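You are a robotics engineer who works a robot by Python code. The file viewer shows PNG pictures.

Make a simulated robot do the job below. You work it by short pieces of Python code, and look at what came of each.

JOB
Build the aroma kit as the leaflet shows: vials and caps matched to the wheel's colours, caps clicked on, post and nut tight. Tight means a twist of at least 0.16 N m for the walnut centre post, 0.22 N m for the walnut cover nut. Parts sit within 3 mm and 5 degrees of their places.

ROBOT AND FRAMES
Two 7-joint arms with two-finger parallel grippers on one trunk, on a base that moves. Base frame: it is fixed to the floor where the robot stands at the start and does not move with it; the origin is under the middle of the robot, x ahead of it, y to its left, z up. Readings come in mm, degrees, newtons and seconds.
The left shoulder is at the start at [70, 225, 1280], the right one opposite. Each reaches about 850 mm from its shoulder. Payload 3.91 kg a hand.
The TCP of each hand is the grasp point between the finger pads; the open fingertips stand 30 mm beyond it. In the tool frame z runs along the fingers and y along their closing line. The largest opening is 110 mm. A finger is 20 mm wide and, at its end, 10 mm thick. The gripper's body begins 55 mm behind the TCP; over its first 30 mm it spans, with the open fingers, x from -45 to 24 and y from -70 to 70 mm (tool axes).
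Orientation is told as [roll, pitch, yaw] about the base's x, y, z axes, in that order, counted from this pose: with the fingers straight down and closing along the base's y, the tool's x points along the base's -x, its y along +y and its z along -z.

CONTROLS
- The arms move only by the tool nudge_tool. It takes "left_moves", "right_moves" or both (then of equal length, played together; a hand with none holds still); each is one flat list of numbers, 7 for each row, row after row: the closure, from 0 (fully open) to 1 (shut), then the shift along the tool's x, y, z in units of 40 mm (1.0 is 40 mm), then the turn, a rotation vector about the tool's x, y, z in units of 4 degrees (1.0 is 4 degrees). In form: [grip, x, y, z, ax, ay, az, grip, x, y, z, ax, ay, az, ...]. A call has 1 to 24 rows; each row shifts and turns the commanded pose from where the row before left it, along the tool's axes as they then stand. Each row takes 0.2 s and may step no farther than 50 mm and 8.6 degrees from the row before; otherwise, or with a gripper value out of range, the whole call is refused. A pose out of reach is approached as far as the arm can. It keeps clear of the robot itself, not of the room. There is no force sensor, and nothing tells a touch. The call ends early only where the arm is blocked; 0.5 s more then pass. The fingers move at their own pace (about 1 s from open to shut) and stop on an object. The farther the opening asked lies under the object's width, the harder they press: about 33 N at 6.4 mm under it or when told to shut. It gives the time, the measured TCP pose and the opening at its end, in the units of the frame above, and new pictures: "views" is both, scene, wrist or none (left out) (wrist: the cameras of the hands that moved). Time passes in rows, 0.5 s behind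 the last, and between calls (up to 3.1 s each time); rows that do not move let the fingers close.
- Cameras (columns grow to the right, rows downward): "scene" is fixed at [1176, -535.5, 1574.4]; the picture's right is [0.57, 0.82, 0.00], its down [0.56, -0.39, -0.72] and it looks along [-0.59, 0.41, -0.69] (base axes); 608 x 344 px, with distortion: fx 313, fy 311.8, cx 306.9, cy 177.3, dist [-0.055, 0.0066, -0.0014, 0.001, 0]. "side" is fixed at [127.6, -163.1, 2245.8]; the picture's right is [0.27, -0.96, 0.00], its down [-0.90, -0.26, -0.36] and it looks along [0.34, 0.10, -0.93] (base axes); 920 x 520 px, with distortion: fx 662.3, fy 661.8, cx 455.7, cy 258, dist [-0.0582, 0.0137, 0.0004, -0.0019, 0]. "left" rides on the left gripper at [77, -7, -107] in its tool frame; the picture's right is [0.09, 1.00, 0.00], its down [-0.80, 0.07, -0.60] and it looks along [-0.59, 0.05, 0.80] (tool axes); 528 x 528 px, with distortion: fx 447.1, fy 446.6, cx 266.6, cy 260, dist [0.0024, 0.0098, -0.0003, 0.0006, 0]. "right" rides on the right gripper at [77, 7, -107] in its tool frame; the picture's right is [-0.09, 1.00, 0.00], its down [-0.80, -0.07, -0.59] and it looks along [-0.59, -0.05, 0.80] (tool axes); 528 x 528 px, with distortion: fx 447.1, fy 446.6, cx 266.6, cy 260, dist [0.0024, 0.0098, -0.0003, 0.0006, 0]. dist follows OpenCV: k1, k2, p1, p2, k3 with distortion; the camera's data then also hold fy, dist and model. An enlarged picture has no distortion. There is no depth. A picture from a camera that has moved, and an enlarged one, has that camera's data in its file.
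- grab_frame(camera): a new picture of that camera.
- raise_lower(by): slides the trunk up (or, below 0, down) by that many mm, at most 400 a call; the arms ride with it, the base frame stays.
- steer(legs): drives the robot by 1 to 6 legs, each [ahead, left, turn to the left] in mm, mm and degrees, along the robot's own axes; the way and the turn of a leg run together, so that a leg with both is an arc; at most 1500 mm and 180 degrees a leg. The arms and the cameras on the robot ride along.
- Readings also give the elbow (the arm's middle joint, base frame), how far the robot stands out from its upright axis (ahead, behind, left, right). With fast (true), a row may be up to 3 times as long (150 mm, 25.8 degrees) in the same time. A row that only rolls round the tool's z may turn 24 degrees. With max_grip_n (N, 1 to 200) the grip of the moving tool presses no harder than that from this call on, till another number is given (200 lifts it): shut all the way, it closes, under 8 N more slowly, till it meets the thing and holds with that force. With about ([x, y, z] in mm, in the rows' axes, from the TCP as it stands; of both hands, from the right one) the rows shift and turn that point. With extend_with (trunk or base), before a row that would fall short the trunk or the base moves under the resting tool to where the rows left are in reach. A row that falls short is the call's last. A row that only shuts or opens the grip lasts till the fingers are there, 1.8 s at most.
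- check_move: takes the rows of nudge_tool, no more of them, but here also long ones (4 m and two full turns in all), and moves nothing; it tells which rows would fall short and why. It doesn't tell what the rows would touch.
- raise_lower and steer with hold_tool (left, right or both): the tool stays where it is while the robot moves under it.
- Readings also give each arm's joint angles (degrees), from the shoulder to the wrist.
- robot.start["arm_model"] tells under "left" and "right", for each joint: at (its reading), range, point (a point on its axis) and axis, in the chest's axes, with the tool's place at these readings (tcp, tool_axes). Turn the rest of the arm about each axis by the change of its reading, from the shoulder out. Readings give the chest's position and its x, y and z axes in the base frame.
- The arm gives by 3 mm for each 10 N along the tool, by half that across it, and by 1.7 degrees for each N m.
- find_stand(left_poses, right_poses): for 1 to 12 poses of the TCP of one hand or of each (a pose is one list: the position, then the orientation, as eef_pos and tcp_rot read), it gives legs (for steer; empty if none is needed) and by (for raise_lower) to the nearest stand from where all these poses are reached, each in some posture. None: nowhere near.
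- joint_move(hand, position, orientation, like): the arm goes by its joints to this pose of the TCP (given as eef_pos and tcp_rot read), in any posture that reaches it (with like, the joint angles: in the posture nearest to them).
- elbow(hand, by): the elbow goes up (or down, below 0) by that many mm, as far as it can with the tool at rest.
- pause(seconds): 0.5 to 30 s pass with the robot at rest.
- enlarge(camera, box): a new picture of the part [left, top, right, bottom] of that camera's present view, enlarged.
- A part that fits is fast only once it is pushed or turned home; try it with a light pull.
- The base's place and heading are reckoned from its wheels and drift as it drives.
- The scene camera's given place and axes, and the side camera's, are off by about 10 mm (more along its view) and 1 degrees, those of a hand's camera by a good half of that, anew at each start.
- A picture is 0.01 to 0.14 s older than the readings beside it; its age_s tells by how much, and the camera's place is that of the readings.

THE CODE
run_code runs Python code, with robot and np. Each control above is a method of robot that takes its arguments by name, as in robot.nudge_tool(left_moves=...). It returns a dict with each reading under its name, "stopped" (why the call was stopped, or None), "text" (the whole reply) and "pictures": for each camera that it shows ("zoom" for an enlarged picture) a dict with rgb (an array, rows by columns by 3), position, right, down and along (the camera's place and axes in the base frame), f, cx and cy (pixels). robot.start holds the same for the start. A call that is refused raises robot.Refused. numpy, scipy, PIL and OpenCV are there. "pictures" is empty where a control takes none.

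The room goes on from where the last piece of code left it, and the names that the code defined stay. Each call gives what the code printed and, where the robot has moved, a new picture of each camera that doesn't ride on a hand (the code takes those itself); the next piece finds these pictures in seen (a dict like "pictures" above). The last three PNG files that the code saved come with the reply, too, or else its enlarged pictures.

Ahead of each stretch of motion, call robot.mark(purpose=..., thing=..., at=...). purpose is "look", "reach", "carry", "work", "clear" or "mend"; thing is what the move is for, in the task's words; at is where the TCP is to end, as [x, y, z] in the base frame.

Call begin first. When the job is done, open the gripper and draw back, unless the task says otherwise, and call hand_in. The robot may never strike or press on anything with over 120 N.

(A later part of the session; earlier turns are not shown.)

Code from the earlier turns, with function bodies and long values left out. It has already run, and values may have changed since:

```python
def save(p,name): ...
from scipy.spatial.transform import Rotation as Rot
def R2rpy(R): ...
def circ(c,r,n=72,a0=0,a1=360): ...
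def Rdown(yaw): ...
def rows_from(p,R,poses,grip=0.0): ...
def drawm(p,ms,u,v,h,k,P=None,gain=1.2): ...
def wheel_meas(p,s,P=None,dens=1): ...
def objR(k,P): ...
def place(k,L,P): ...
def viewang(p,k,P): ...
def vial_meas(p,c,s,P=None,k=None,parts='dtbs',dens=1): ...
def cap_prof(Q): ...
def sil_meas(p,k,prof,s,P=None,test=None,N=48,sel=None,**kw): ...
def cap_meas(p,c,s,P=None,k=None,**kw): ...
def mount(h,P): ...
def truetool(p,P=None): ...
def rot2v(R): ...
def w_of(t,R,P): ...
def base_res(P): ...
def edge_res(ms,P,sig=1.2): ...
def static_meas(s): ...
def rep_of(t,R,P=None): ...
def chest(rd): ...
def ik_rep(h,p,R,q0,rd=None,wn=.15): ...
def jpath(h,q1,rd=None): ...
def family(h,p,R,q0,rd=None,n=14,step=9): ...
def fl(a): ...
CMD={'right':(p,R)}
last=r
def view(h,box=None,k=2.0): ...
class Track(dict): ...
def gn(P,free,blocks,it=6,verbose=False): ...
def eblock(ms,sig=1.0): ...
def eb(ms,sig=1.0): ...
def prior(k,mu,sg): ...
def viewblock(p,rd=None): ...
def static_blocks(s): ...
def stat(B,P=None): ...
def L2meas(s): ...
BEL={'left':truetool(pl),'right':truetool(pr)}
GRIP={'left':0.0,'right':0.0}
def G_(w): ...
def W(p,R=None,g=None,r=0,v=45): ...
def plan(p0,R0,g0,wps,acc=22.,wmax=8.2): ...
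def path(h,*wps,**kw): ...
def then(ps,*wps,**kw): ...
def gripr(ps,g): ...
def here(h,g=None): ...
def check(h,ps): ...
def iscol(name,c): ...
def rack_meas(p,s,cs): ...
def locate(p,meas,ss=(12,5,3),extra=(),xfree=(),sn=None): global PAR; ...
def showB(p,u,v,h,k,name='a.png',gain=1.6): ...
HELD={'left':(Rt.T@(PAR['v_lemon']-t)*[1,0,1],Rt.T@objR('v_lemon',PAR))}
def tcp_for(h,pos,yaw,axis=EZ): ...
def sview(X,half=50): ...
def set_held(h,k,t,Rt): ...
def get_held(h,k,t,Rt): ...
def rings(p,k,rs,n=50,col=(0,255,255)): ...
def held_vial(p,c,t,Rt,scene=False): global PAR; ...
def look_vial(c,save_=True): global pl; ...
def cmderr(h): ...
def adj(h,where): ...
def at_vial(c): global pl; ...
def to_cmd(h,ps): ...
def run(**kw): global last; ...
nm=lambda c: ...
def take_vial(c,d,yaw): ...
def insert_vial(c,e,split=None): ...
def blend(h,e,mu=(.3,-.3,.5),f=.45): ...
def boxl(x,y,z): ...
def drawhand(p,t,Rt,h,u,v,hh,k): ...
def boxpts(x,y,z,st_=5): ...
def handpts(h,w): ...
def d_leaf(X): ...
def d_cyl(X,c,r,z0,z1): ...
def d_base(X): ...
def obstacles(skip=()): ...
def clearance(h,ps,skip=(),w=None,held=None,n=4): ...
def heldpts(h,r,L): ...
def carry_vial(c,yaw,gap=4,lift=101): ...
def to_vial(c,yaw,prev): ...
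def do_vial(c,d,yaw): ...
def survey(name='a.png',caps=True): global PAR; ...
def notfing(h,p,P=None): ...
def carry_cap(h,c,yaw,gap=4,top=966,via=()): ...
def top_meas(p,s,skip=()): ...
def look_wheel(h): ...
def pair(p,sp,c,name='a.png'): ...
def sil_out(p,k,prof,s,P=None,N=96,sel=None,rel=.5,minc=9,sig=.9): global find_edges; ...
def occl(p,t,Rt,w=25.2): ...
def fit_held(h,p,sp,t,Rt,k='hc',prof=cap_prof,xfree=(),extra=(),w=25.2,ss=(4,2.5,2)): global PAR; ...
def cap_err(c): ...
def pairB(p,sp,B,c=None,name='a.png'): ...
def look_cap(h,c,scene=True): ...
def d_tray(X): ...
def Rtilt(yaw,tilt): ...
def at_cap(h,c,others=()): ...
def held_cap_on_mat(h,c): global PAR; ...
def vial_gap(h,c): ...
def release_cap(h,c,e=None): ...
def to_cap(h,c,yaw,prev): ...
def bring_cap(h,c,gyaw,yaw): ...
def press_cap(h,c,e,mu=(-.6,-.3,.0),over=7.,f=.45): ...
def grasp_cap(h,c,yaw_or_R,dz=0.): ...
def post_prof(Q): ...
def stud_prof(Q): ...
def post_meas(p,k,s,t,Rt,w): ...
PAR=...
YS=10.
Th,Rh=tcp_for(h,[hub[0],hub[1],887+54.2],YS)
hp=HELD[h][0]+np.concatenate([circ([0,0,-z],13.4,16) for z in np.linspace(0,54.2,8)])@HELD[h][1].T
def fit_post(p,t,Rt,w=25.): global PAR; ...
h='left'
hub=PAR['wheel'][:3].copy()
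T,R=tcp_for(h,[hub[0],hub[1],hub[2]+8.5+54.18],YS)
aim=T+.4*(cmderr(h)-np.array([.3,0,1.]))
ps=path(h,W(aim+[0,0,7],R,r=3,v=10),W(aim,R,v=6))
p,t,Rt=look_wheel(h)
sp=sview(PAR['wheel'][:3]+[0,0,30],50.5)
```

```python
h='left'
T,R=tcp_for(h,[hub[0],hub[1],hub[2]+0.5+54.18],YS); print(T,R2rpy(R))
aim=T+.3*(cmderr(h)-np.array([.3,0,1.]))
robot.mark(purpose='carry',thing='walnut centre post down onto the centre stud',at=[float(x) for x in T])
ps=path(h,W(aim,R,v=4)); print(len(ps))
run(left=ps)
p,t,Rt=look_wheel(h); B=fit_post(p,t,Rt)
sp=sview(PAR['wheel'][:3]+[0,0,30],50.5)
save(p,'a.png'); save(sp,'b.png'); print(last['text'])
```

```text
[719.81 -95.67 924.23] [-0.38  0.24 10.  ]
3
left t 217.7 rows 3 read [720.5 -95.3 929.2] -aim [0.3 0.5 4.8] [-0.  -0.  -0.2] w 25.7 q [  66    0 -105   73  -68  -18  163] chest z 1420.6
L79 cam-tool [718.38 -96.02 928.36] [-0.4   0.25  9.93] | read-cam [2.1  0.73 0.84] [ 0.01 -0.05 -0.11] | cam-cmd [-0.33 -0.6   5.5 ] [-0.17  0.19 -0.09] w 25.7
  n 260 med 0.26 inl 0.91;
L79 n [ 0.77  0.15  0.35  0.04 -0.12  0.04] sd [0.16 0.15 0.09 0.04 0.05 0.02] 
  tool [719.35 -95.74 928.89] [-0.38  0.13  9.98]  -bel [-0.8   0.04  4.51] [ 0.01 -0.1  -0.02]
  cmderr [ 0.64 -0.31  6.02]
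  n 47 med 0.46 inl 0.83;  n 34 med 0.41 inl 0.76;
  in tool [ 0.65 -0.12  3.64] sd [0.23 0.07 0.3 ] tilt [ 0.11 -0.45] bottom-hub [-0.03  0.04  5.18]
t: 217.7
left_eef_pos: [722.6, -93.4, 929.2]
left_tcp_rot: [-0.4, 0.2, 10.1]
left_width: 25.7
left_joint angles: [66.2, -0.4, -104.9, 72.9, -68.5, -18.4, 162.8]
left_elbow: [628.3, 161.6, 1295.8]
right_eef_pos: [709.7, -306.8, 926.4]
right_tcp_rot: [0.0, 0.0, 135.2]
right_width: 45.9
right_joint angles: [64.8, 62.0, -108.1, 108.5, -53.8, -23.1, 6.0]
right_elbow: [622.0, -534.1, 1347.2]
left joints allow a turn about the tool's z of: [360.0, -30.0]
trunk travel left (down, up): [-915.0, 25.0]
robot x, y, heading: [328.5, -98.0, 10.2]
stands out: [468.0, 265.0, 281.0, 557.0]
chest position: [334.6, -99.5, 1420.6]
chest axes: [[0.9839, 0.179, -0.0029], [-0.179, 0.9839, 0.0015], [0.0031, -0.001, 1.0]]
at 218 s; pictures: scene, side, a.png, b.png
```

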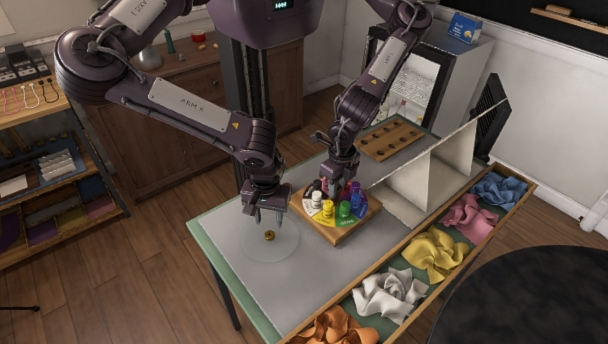

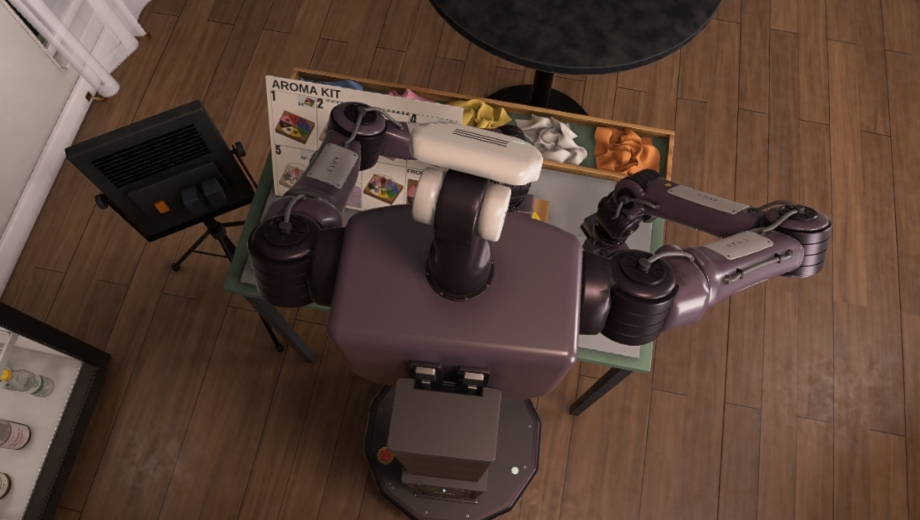

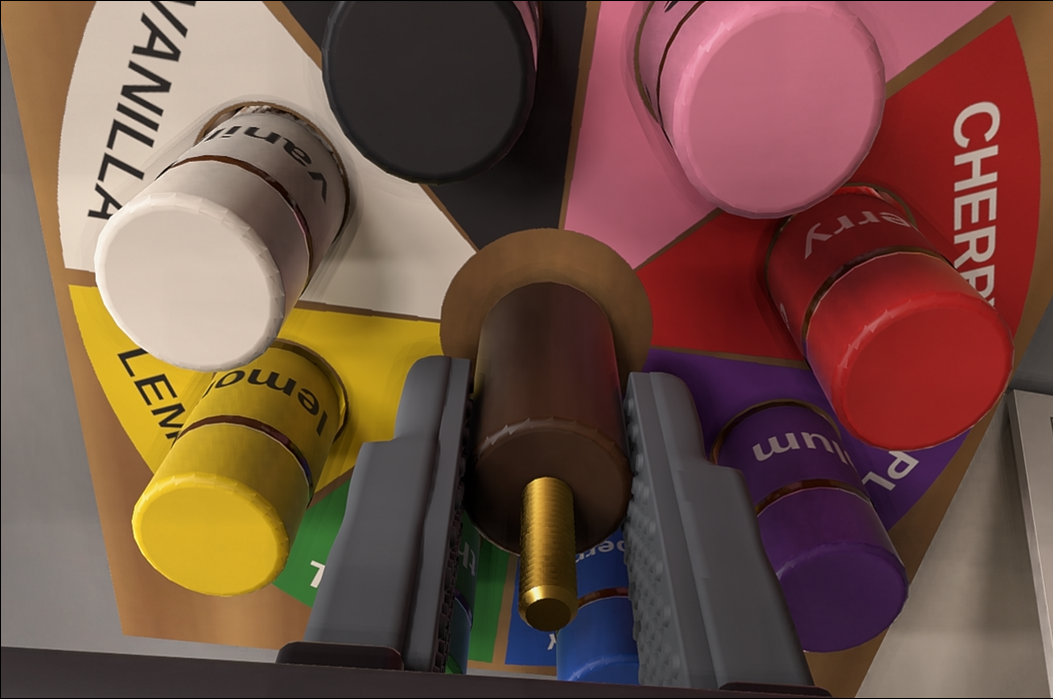

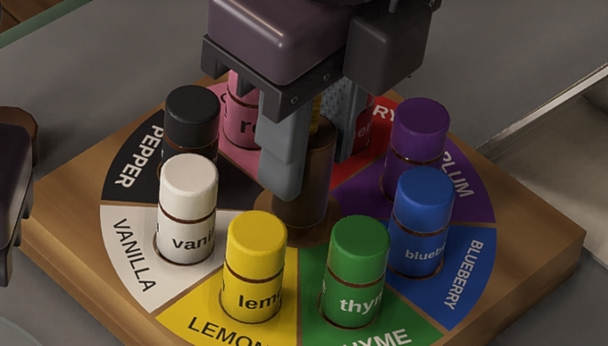

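```python
def screw_rows(h,d,R0,y0,y1,z0,z1,c=None,step=22.,g=1.0):
    """rows that turn the tool about the vertical through c; d = axis point in tool; z are TCP heights"""
    c=PAR['wheel'][:2] if c is None else c
    A=abs(y1-y0); n=max(1,int(np.ceil(A/step)))
    if A>3*step:
        n+=1; w=np.ones(n); w[0]=w[-1]=.5
    else: w=np.ones(n)
    f=np.cumsum(w)/w.sum(); out=[]
    for x in f:
        R=Rot.from_euler('z',(y1-y0)*x,degrees=True).as_matrix()@R0; p=np.r_[c-(R@d)[:2],z0+(z1-z0)*x]; out.append((p,R,g))
    return out
h='left'; d=np.array([.45,-.1,30.])
ps=screw_rows(h,d,Rdown(10),10,-110,BEL[h][0][2]+1.5,BEL[h][0][2]+1.0)
print(len(ps)); rows=rows_from(*to_cmd(h,ps)[0],to_cmd(h,ps)[1]); print(np.array(rows).reshape(-1,7).round(3))
print(robot.check_move(left_moves=rows)['text'])
# distance to the right hand over the whole sweep
Hr=np.concatenate([BEL['right'][0]+L@BEL['right'][1].T for L in handpts('right',46).values()])
from scipy.spatial import cKDTree
kd=cKDTree(Hr); Hl=np.concatenate(list(handpts('left',27).values()))
print([round(kd.query(BEL['left'][0]+Hl@Rdown(y).T)[0].min()) for y in range(10,-350,-30)])
```

```text
7
[[ 1.   -0.01 -0.   -0.04 -0.1  -0.03  2.49]
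 [ 1.   -0.   -0.    0.    0.    0.    5.  ]
 [ 1.   -0.   -0.    0.    0.    0.    5.  ]
 [ 1.   -0.   -0.    0.    0.    0.    5.  ]
 [ 1.   -0.   -0.    0.    0.    0.    5.  ]
 [ 1.   -0.   -0.    0.    0.   -0.    5.  ]
 [ 1.   -0.   -0.    0.    0.   -0.    2.5 ]]
every row is in reach
[101, 97, 105, 106, 106, 99, 101, 97, 86, 50, 52, 87]
at 218 s; pictures: scene, side
```

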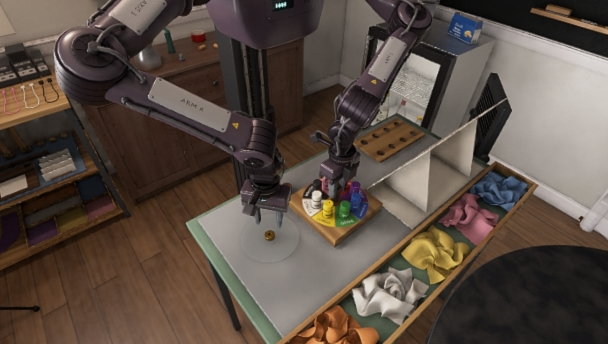

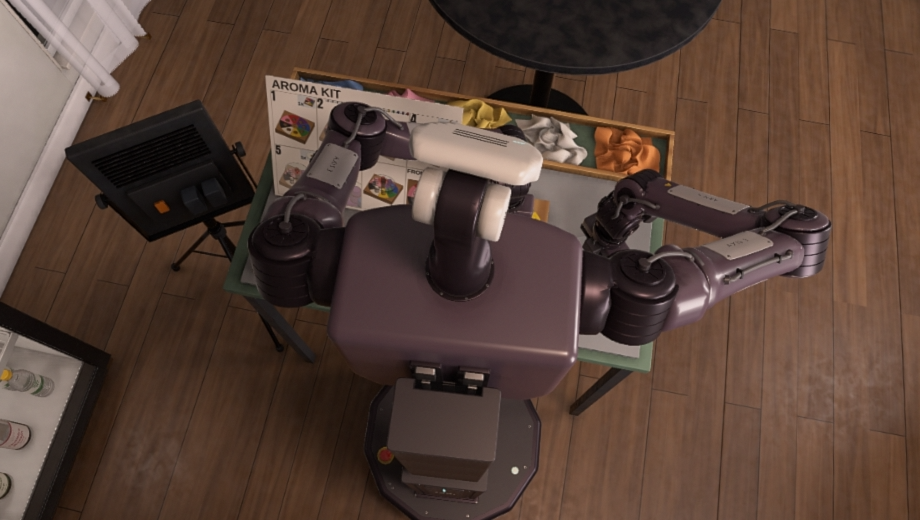

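```python
def screw_rows(h,d,R0,A,z0,z1,c=None,step=22.,g=1.0,first=8.):
    """turn the tool clockwise by A about the vertical through c; d = axis point in tool; z are TCP heights"""
    c=PAR['wheel'][:2] if c is None else c
    if abs(A)<=first: a=np.array([A])
    elif abs(A)<=2*first: a=np.array([A/2,A])
    else:
        s=np.sign(A); n=int(np.ceil((abs(A)-2*first)/step)); a=s*np.r_[first+np.arange(n+1)*(abs(A)-2*first)/n,abs(A)]
    out=[]
    for x in a:
        R=Rot.from_euler('z',-x,degrees=True).as_matrix()@R0; p=np.r_[c-(R@d)[:2],z0+(z1-z0)*x/A]; out.append((p,R,g))
    return out
ps=screw_rows(h,d,Rdown(10),180,BEL[h][0][2]+1.3,BEL[h][0][2]+0.5)
robot.mark(purpose='work',thing='screw the walnut centre post on',at=[float(x) for x in ps[-1][0]])
SCR=[]
def after_turn(h,k='hp'):
    p,t,Rt=look_wheel(h)
    pc,Rc=w_of(*CMD[h],PAR); print('  rot real-cmd',rot2v(Rt@Rc.T),'yaw',R2rpy(Rt)[2])
    SCR.append((h,last['t'],t.copy(),R2rpy(Rt),cmderr(h),rot2v(Rt@Rc.T)))
    return p,t,Rt
try:
    run(left=ps)
    p,t,Rt=after_turn(h); B=fit_post(p,t,Rt)
    sp,P_=survey()
    save(p,'a.png'); save(sp,'b.png')
except robot.Refused as e: print('refused',e)
```

```text
left t 220.1 rows 10 read [719.7 -96.6 928.8] -aim [ 0.9 -0.5 -0.6] [0.2 0.  0.3] w 25.6 q [  78   -6 -122   76  -58   -5   -5] chest z 1419.6
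L80 cam-tool [718.68 -96.66 929.  ] [  -0.11    0.1  -169.82] | read-cam [ 0.99  0.07 -0.2 ] [0.07 0.12 0.14] | cam-cmd [ 0.57 -0.86  5.64] [ 0.01 -0.    0.14] w 25.6
  n 250 med 0.31 inl 0.93;
L80 n [ 0.65  0.72 -1.01 -0.03  0.17  0.01] sd [0.17 0.15 0.09 0.04 0.05 0.02] 
  tool [719.02 -96.01 928.23] [  -0.11   -0.07 -169.81]  -bel [ 0.26  0.09 -1.16] [0.1  0.09 0.19]
  cmderr [ 0.9  -0.22  4.86]
  rot real-cmd [-0.03  0.17  0.15] yaw -169.80878594961845
  n 52 med 0.35 inl 0.83;  n 29 med 0.29 inl 1.0;
  in tool [ 0.97 -0.16  3.24] sd [0.22 0.07 0.28] tilt [-0.09  0.3 ] bottom-hub [0.47 0.17 4.91]
wheel shift [ 0.13 -0.01  0.   -0.03]
  n 349 med 0.15 inl 0.92;
at 220 s; pictures: scene, side, a.png, b.png
```

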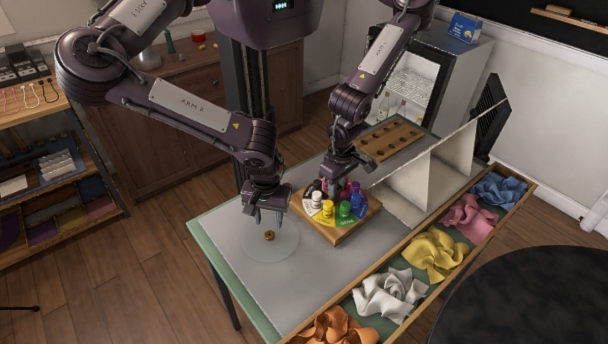

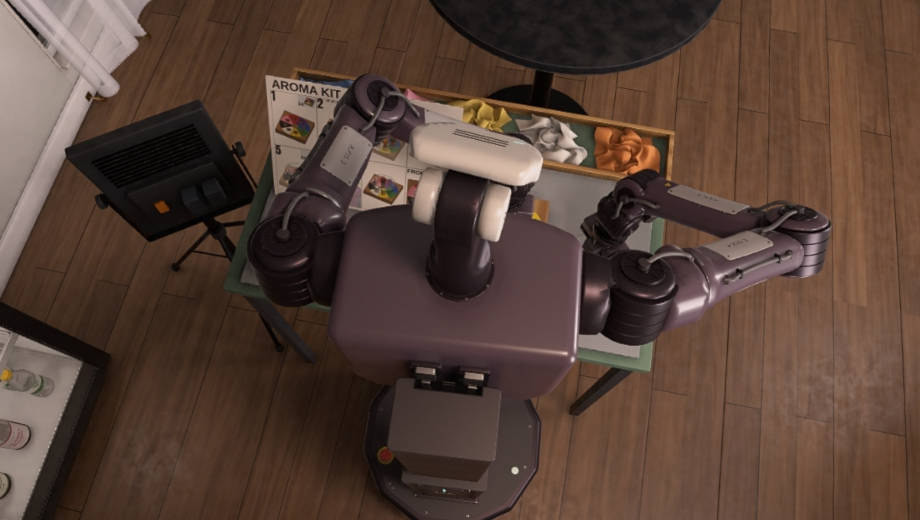

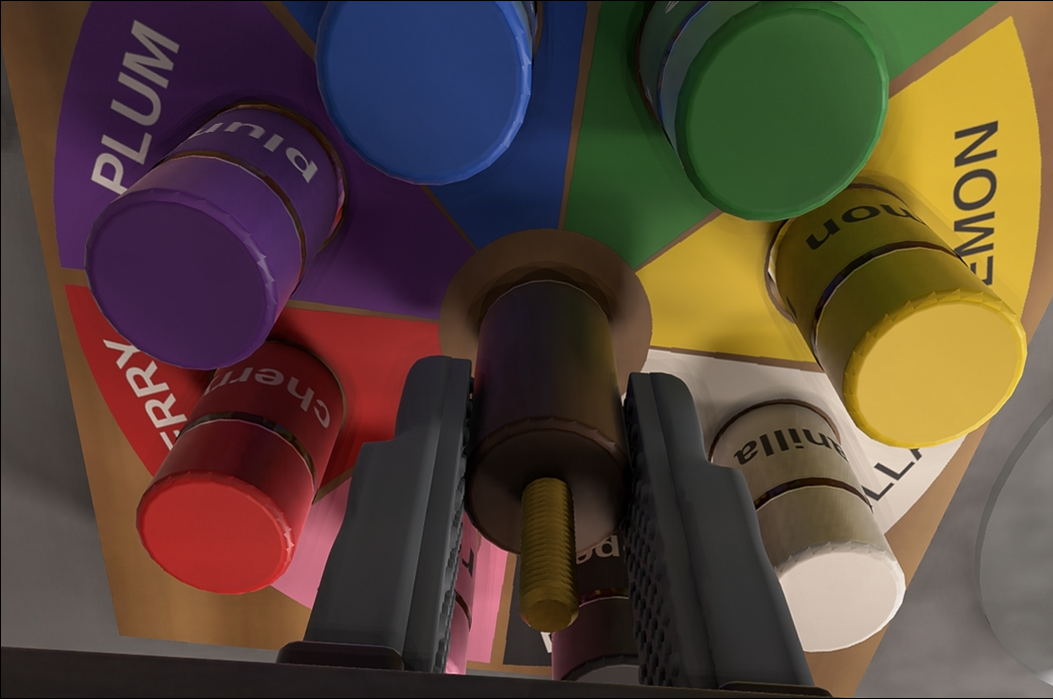

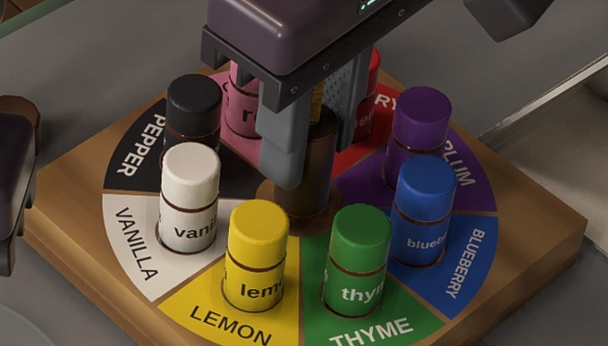

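```python
print([l for l in last['text'].split('\n') if 'allow' in l])
d=np.array([.4,-.1,30.])
ps=screw_rows(h,d,Rdown(-170),160,BEL[h][0][2]+.3,BEL[h][0][2]-0.2)
print(robot.check_move(left_moves=rows_from(*to_cmd(h,ps)[0],to_cmd(h,ps)[1]))['text'])
check(h,ps)
robot.mark(purpose='work',thing='screw the walnut centre post on',at=[float(x) for x in ps[-1][0]])
run(left=ps)
p,t,Rt=after_turn(h); B=fit_post(p,t,Rt)
sp,P_=survey()
save(p,'a.png'); save(sp,'b.png'); print([l for l in last['text'].split('\n') if 'allow' in l])
```

```text
["left joints allow a turn about the tool's z of: [180.0, -210.0]"]
every row is in reach
left t 222.2 rows 9 read [719.6 -95.3 926.8] -aim [ 0.1  0.3 -1.2] [0.  0.1 0. ] w 25.6 q [  84  -10 -129   78  -51    1 -160] chest z 1417.8
L81 cam-tool [719.43 -96.35 927.66] [-0.15  0.13 30.15] | read-cam [ 0.15  1.06 -0.86] [ 0.24  0.1  -0.12] | cam-cmd [ 0.85 -0.93  4.49] [-0.23  0.2   0.3 ] w 25.6
  n 284 med 0.24 inl 0.95;
L81 n [-0.22  0.48 -0.16  0.05 -0.09  0.07] sd [0.15 0.14 0.08 0.04 0.05 0.02] 
  tool [719.33 -95.71 927.63] [-0.16  0.03 30.22]  -bel [-0.15 -0.07 -0.39] [-0.15 -0.06  0.22]
  cmderr [ 0.76 -0.28  4.47]
  rot real-cmd [-0.18  0.11  0.36] yaw 30.216554104011138
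  n 49 med 0.42 inl 0.65;  n 33 med 0.27 inl 0.94;
  in tool [ 0.82 -0.12  3.29] sd [0.19 0.14 0.29] tilt [ 0.31 -0.43] bottom-hub [-0.09 -0.01  4.27]
wheel shift [ 0.13 -0.01  0.   -0.03]
  n 350 med 0.17 inl 0.92;
["left joints allow a turn about the tool's z of: [20.0, -360.0]"]
at 222 s; pictures: scene, side, a.png, b.png
```

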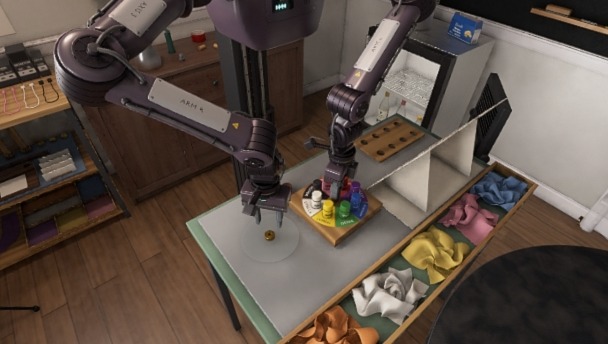

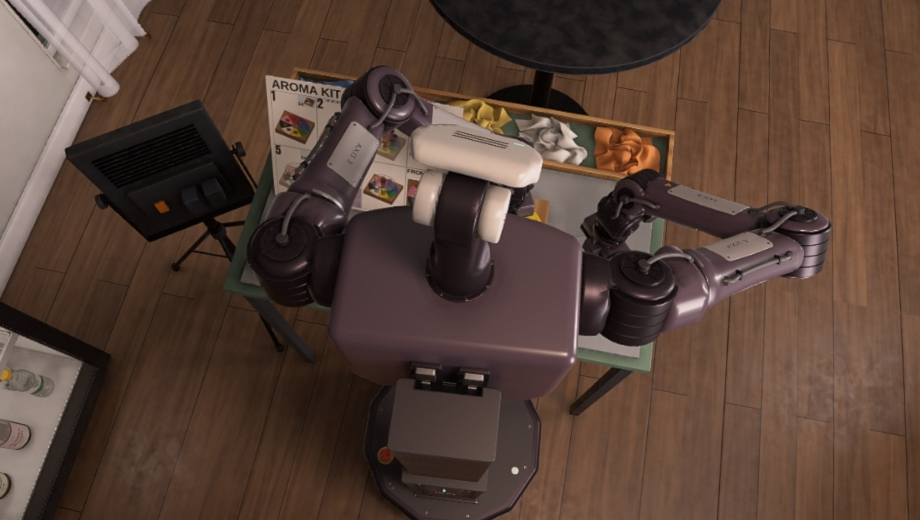

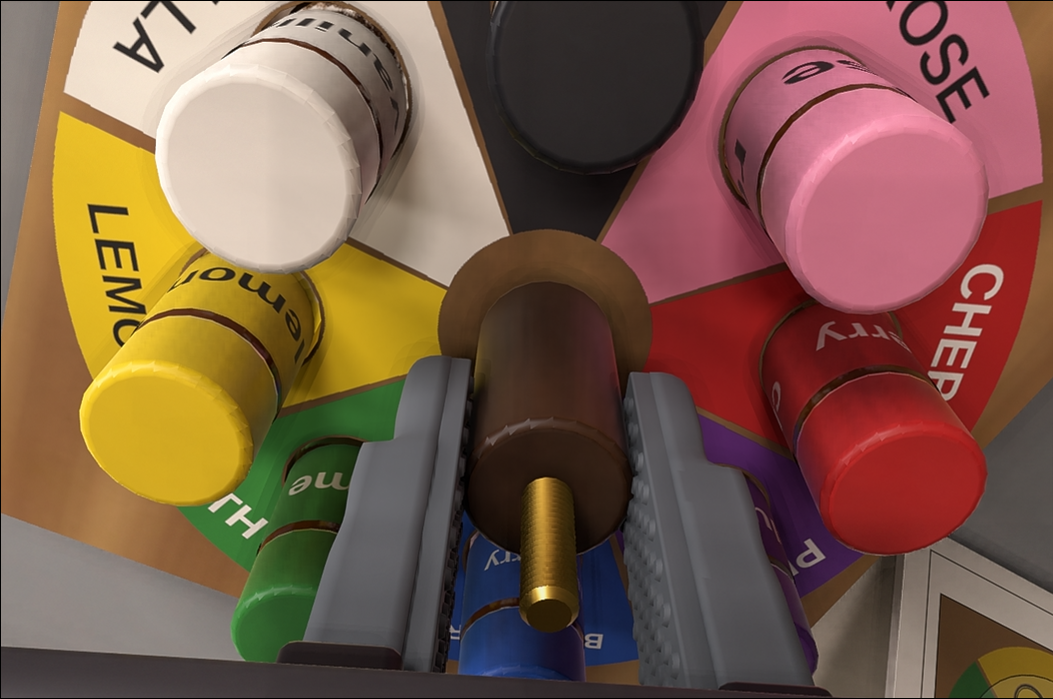

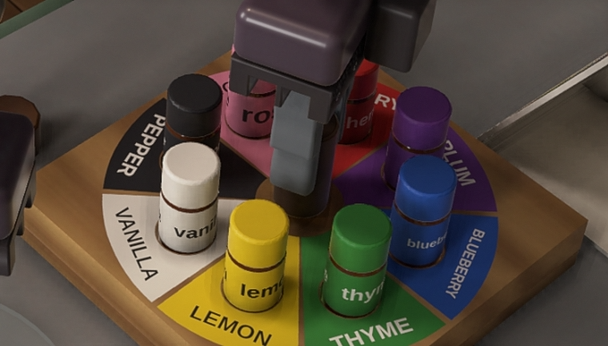

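```python
h='left'
ZT=[(340,BEL[h][0][2]-3.5)]   # turned so far, post top
robot.mark(purpose='work',thing='open and wind back for the next turn of the walnut centre post',at=[719.4,-95.9,925.0])
run(left=here(h,G_(38)))
BEL[h]=(BEL[h][0]-[0,0,3.2],BEL[h][1])
p,t,Rt=after_turn(h)
def fit_free(p,t,Rt,w=38,k='hp'):
    global PAR
    mu=PAR[k].copy()
    for s_ in(6,3,2):
        B=post_meas(p,k,s_,t,Rt,w)
        PAR,SD=gn(PAR,[k,'t'+k],B+[prior(k,np.r_[PAR['wheel'][:2],mu[2]],[.3,.3,1]),prior('t'+k,[0,0],.2)])
    stat(B); print('  post',PAR[k],SD[k],PAR['t'+k],'gap',PAR[k][2]-PAR['pdim'][1]-PAR['wheel'][2],'in tool',Rt.T@(PAR[k]-t)); return B
B=fit_free(p,t,Rt)
sp=sview(PAR['wheel'][:3]+[0,0,25],26); save(sp,'b.png'); save(p,'a.png')
```

```text
left t 223.3 rows 1 read [718.9 -95.6 924.2] -aim [-0.5  0.1 -3.4] [ 0.2  0.2 -0.2] w 37.6 q [  83  -10 -130   78  -51    1 -160] chest z 1417.4
L82 cam-tool [720.41 -95.26 925.49] [-0.11  0.19 30.13] | read-cam [-1.53 -0.33 -1.29] [ 0.22  0.03 -0.1 ] | cam-cmd [1.84 0.17 2.32] [-0.21  0.28  0.28] w 37.6
  n 295 med 0.27 inl 0.97;
L82 n [-1.17 -0.36 -0.45  0.03 -0.1  -0.05] sd [0.14 0.14 0.08 0.04 0.04 0.02] 
  tool [719.47 -95.61 925.17] [-0.13  0.09 30.08]  -bel [0.14 0.1  0.73] [-0.01  0.07 -0.13]
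  cmderr [ 0.89 -0.19  2.  ]
  rot real-cmd [-0.18  0.18  0.23] yaw 30.081606720093134
  n 93 med 0.53 inl 0.83;  n 33 med 0.83 inl 0.64;
  post [719.02 -95.98 923.65] [0.12 0.09 0.17] [ 0.08 -0.17] gap 3.5778228399287855 in tool [ 0.57 -0.09  1.52]
at 223 s; pictures: scene, side, b.png, a.png
```

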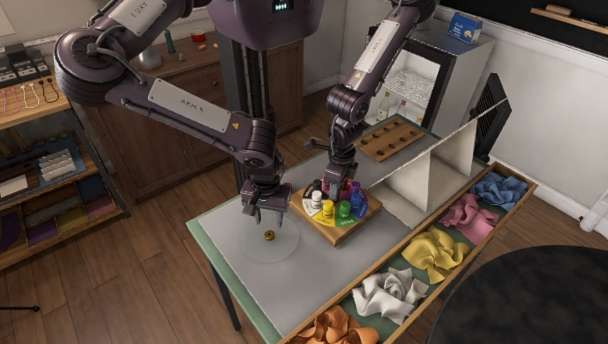

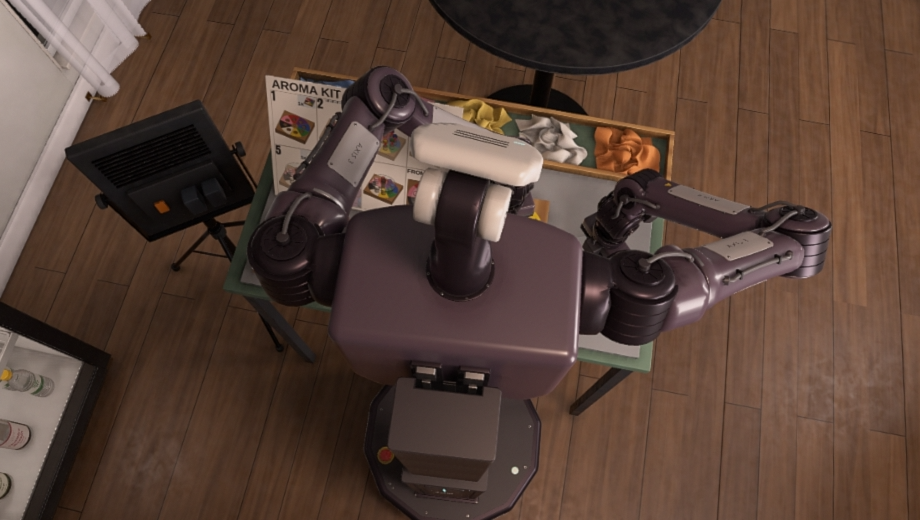

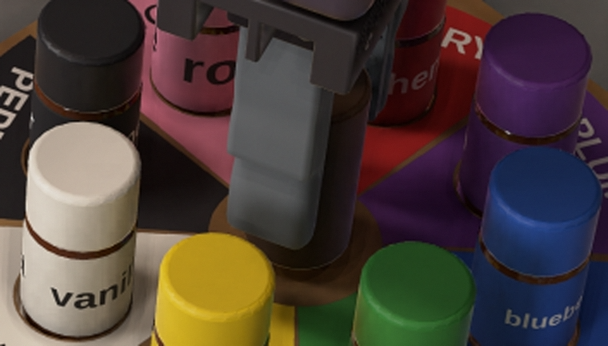

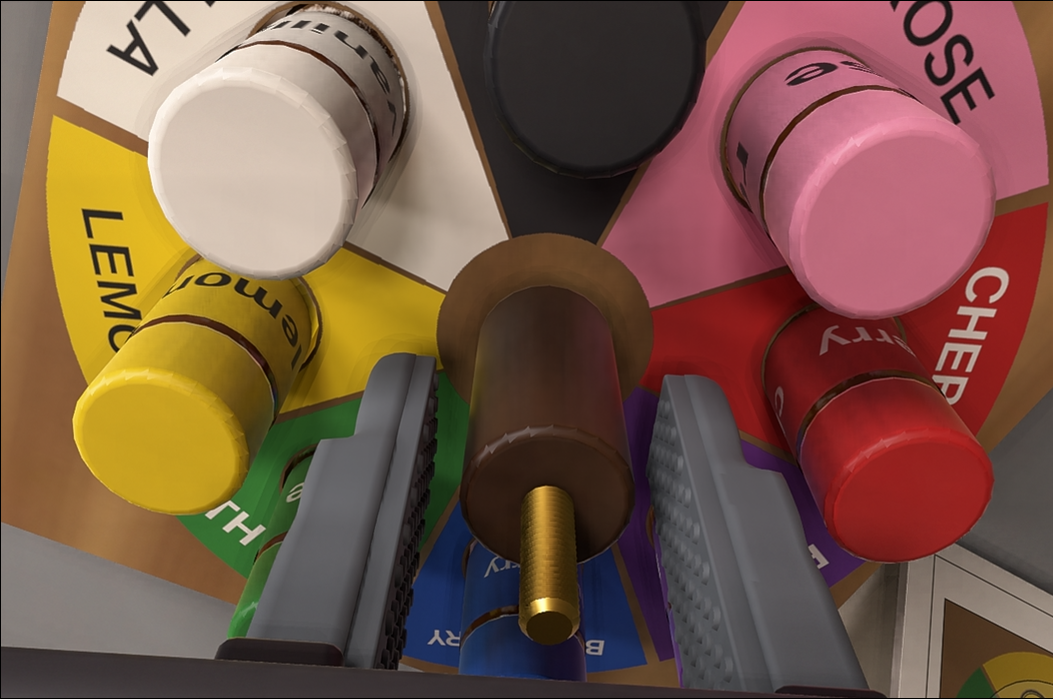

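```python
h='left'
def wind_back(h,A,y0,z,w=38,d=np.array([0,0,30.]),mu=None):
    ps=screw_rows(h,d,Rdown(y0),-A,BEL[h][0][2],z,step=23.5,g=G_(w))
    check(h,ps); run(**{h:ps})
wind_back(h,340,-330,925.6)
p,t,Rt=after_turn(h); B=fit_free(p,t,Rt)
print([l for l in last['text'].split('\n') if 'allow' in l])
```

```text
left t 226.9 rows 16 read [718.3 -96.5 923.6] -aim [-0.9 -0.6 -2. ] [ 0.3 -0.1 -0.1] w 37.6 q [ 48   1 -79  69 -80 -43 149] chest z 1418.8
L83 cam-tool [717.78 -96.16 923.72] [ 0.17 -0.11  9.85] | read-cam [ 0.49 -0.33 -0.12] [ 0.14 -0.07  0.08] | cam-cmd [-0.5  -0.42  0.12] [0.   0.1  0.07] w 37.6
  n 242 med 0.27 inl 0.95;
L83 n [-0.31  0.37  0.91 -0.04 -0.15  0.07] sd [0.17 0.14 0.09 0.04 0.06 0.02] 
  tool [717.73 -95.76 924.82] [ 0.11 -0.25  9.92]  -bel [-1.45  0.16 -0.78] [ 0.15 -0.23 -0.08]
  cmderr [-0.55 -0.02  1.22]
  rot real-cmd [-0.03 -0.05  0.14] yaw 9.91537182861068
  n 93 med 0.3 inl 0.86;  n 27 med 0.89 inl 0.67;
  post [719.01 -96.   924.07] [0.14 0.04 0.17] [ 0.04 -0.15] gap 4.001987821355442 in tool [-1.21 -0.45  0.75]
["left joints allow a turn about the tool's z of: [360.0, -30.0]"]
at 227 s; pictures: scene, side, 946_zoom.png, 947_zoom.png, 948_zoom.png
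```

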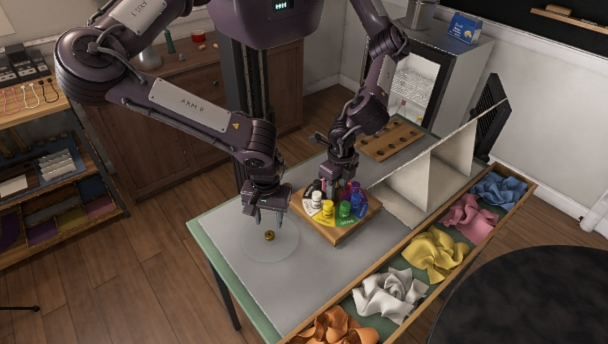

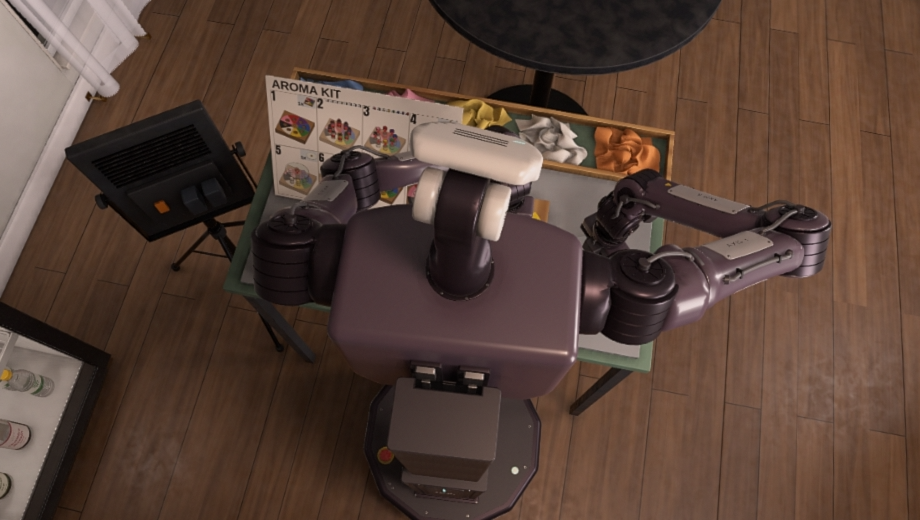

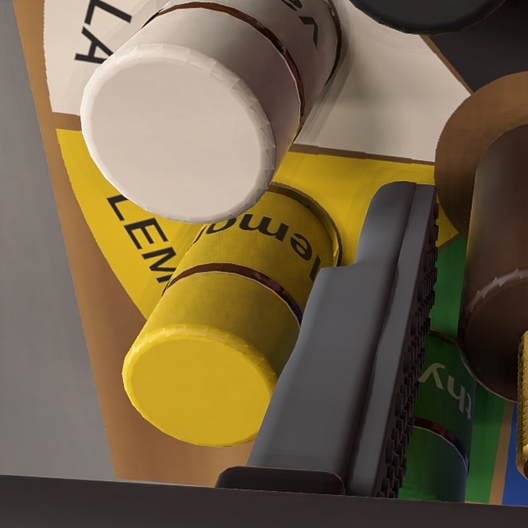

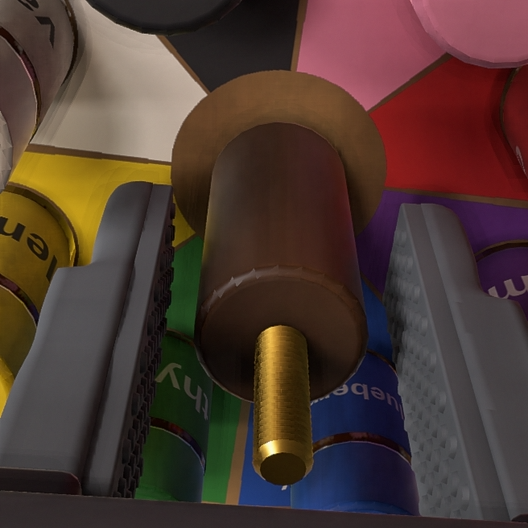

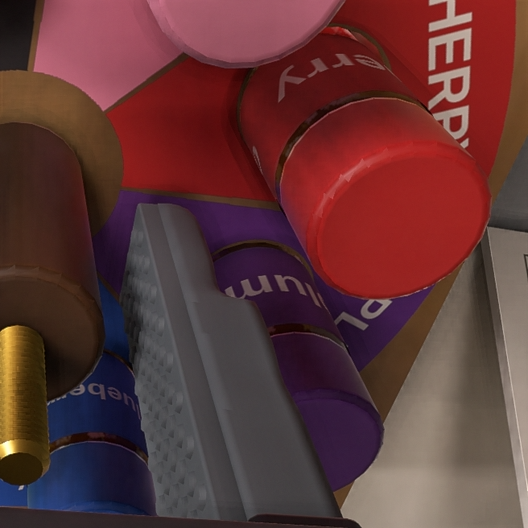

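```python
print(last['left_elbow'])
def regrip_turn(h,A,y0,dz,grip=20,c=None,corr=.8,pre=1.2):
    c=PAR['wheel'][:2] if c is None else c
    p0=BEL[h][0]; off=np.r_[(c-p0[:2])*corr,0]
    ps=[(p0+off,Rdown(y0),GRIP[h]),(p0+off,Rdown(y0),1.0)]
    ps+=screw_rows(h,np.array([0,0,30.]),Rdown(y0),A,p0[2]-pre,p0[2]-pre+dz,c=(p0+off)[:2],step=23.5)
    check(h,ps); run(**{h:ps},max_grip_n=grip)
robot.mark(purpose='work',thing='screw the walnut centre post on',at=[719.2,-95.9,923.6])
z0=BEL[h][0][2]; ztop0=PAR['hp'][2]
regrip_turn(h,340,10,-1.2)
p,t,Rt=after_turn(h); B=fit_free(p,t,Rt,w=26)
sp,P_=survey(); save(p,'a.png'); save(sp,'b.png'); print([l for l in last['text'].split('\n') if 'allow' in l or 'elbow' in l])
```

```text
[582.0, 163.6, 1222.4]
left t 231.4 rows 18 read [720.8 -95.6 923.2] -aim [1.9 0.3 0.8] [-0.1  0.2 -0.1] w 25.9 q [  83  -10 -131   77  -50    2 -160] chest z 1421.2
L84 cam-tool [719.9  -94.04 924.04] [-0.03  0.23 29.97] | read-cam [ 0.87 -1.56 -0.84] [ 0.04 -0.01 -0.04] | cam-cmd [0.46 1.83 2.84] [-0.17  0.14  0.11] w 25.9
  n 269 med 0.27 inl 0.96;
L84 n [-0.43 -1.64 -0.82  0.04 -0.09  0.02] sd [0.14 0.14 0.09 0.04 0.04 0.02] 
  tool [719.62 -95.58 923.35] [-0.04  0.13 29.99]  -bel [0.73 0.31 0.93] [-0.1   0.1  -0.01]
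  cmderr [0.17 0.29 2.15]
  rot real-cmd [-0.13  0.05  0.13] yaw 29.98928489569581
  n 50 med 0.4 inl 0.88;  n 34 med 0.63 inl 0.79;
  post [719.17 -95.89 922.35] [0.15 0.11 0.22] [ 0.11 -0.14] gap 2.274643759345736 in tool [ 0.54 -0.04  1.  ]
wheel shift [ 0.15 -0.01  0.   -0.03]
  n 354 med 0.16 inl 0.93;
['left_elbow: [653.9, 115.2, 1375.3]', 'right_elbow: [623.8, -534.6, 1345.8]', "left joints allow a turn about the tool's z of: [20.0, -360.0]"]
at 231 s; pictures: scene, side, a.png, b.png
```

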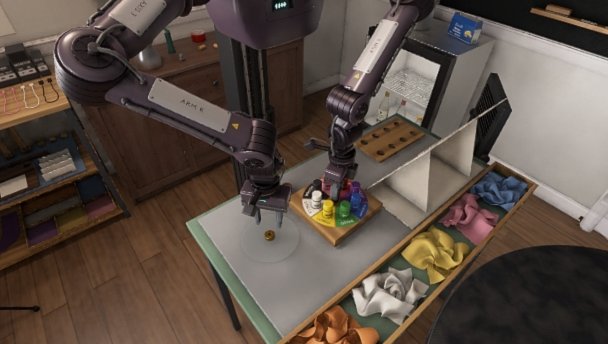

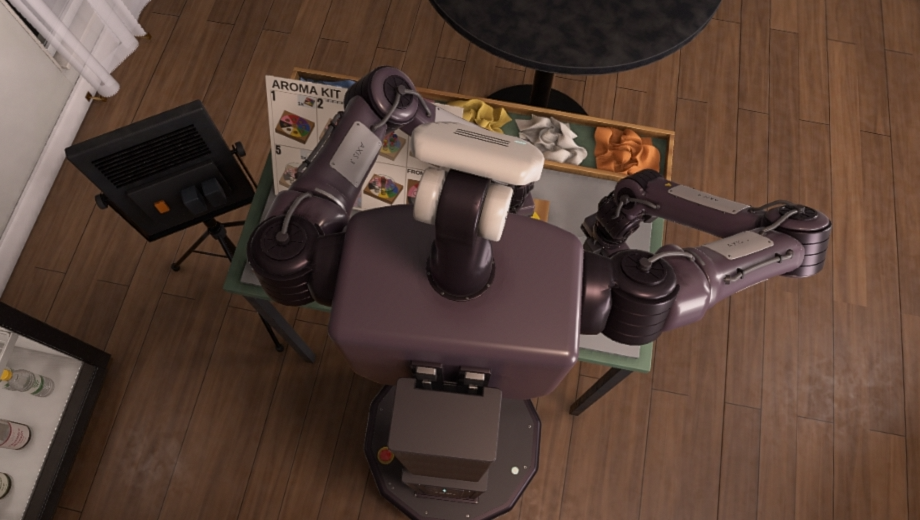

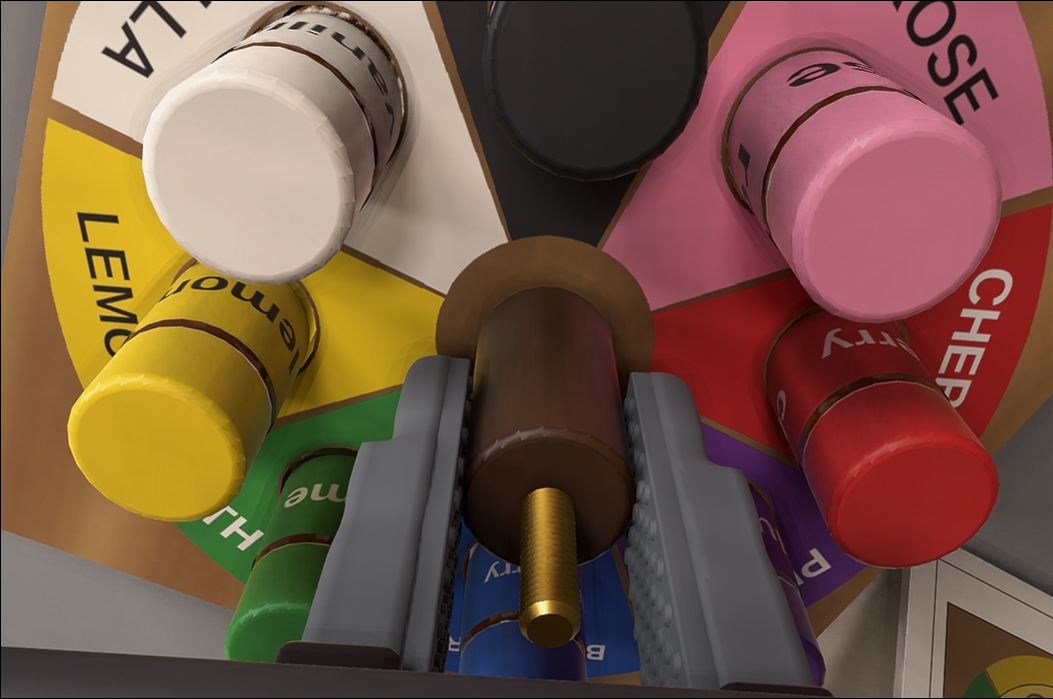

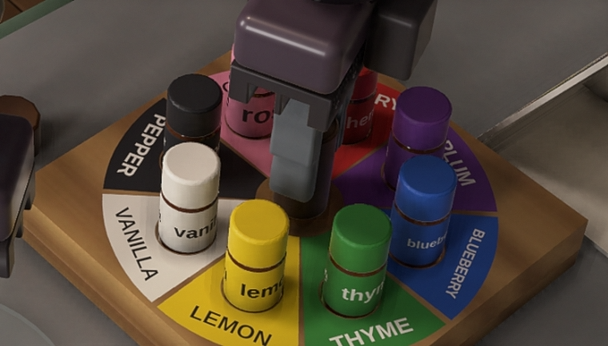

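```python
h='left'
def open_back(h,A,y0,z,w=38,c=None):
    ps=here(h,G_(w))+screw_rows(h,np.array([0,0,30.]),Rdown(y0),-A,BEL[h][0][2],z,step=23.5,g=G_(w),c=c)
    check(h,ps); run(**{h:ps})
robot.mark(purpose='work',thing='open and wind back for the next turn of the walnut centre post',at=[719.2,-95.9,924.0])
open_back(h,340,-330,924.8,c=PAR['wheel'][:2]+[1.0,.1])
p,t,Rt=after_turn(h); B=fit_free(p,t,Rt)
robot.mark(purpose='work',thing='screw the walnut centre post on',at=[719.2,-95.9,922.6])
regrip_turn(h,340,10,-1.3,c=PAR['wheel'][:2]+[-.3,0])
p,t,Rt=after_turn(h); B=fit_free(p,t,Rt,w=26)
sp,P_=survey(); save(p,'a.png'); save(sp,'b.png'); print([l for l in last['text'].split('\n') if 'allow' in l or 'elbow' in l])
```

```text
left t 235.7 rows 17 read [722.3 -96.7 923.6] -aim [ 2.1 -0.9 -1.2] [0.2 0.  0. ] w 37.9 q [ 37  -1 -61  66 -84 -59 139] chest z 1419.8
L85 cam-tool [721.43 -96.57 923.53] [ 0.13 -0.05  9.99] | read-cam [ 0.85 -0.13  0.07] [0.06 0.06 0.03] | cam-cmd [ 1.42 -0.46  0.88] [0.01 0.03 0.13] w 37.9
  n 236 med 0.27 inl 0.94;
L85 n [-1.32  0.11  0.06 -0.03 -0.02  0.  ] sd [0.17 0.15 0.1  0.04 0.06 0.02] 
  tool [720.15 -96.5  923.61] [ 0.11 -0.06 10.  ]  -bel [-0.04 -0.67 -1.19] [ 0.11 -0.04 -0.  ]
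  cmderr [ 0.14 -0.38  0.96]
  rot real-cmd [-0.02  0.    0.13] yaw 9.995119443813376
  n 93 med 0.52 inl 0.84;  n 34 med 0.71 inl 0.79;
  post [718.87 -96.02 922.73] [0.14 0.05 0.17] [ 0.07 -0.29] gap 2.6578222047642157 in tool [1.17 0.69 0.88]
left t 240.2 rows 18 read [719.1 -96.2 923.2] -aim [-0.1 -0.1  2.1] [-0.1  0.3 -0.1] w 25.9 q [  83  -11 -132   77  -49    2 -159] chest z 1420.2
L86 cam-tool [719.37 -96.11 921.76] [ 0.07  0.3  29.73] | read-cam [-0.3  -0.08  1.44] [-0.06 -0.03  0.19] | cam-cmd [ 0.38 -0.45  1.61] [-0.11  0.3  -0.14] w 25.9
  n 265 med 0.29 inl 0.96;
L86 n [-0.6   0.05  0.07 -0.07 -0.1   0.16] sd [0.15 0.14 0.09 0.04 0.05 0.02] 
  tool [718.84 -96.01 921.89] [-0.05  0.25 29.89]  -bel [-0.29  0.03  0.78] [-0.16  0.19 -0.11]
  cmderr [-0.15 -0.36  1.74]
  rot real-cmd [-0.18  0.19  0.02] yaw 29.890721553264
  n 47 med 0.36 inl 0.94;  n 30 med 0.66 inl 0.73;
  post [719.08 -95.94 921.23] [0.15 0.12 0.22] [ 0.14 -0.17] gap 1.1590885516166054 in tool [-0.25 -0.06  0.65]
wheel shift [ 0.16 -0.03  0.   -0.02]
  n 348 med 0.17 inl 0.93;
['left_elbow: [656.1, 118.7, 1372.9]', 'right_elbow: [625.3, -534.2, 1351.1]', "left joints allow a turn about the tool's z of: [20.0, -360.0]"]
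at 240 s; pictures: scene, side, a.png, b.png
```

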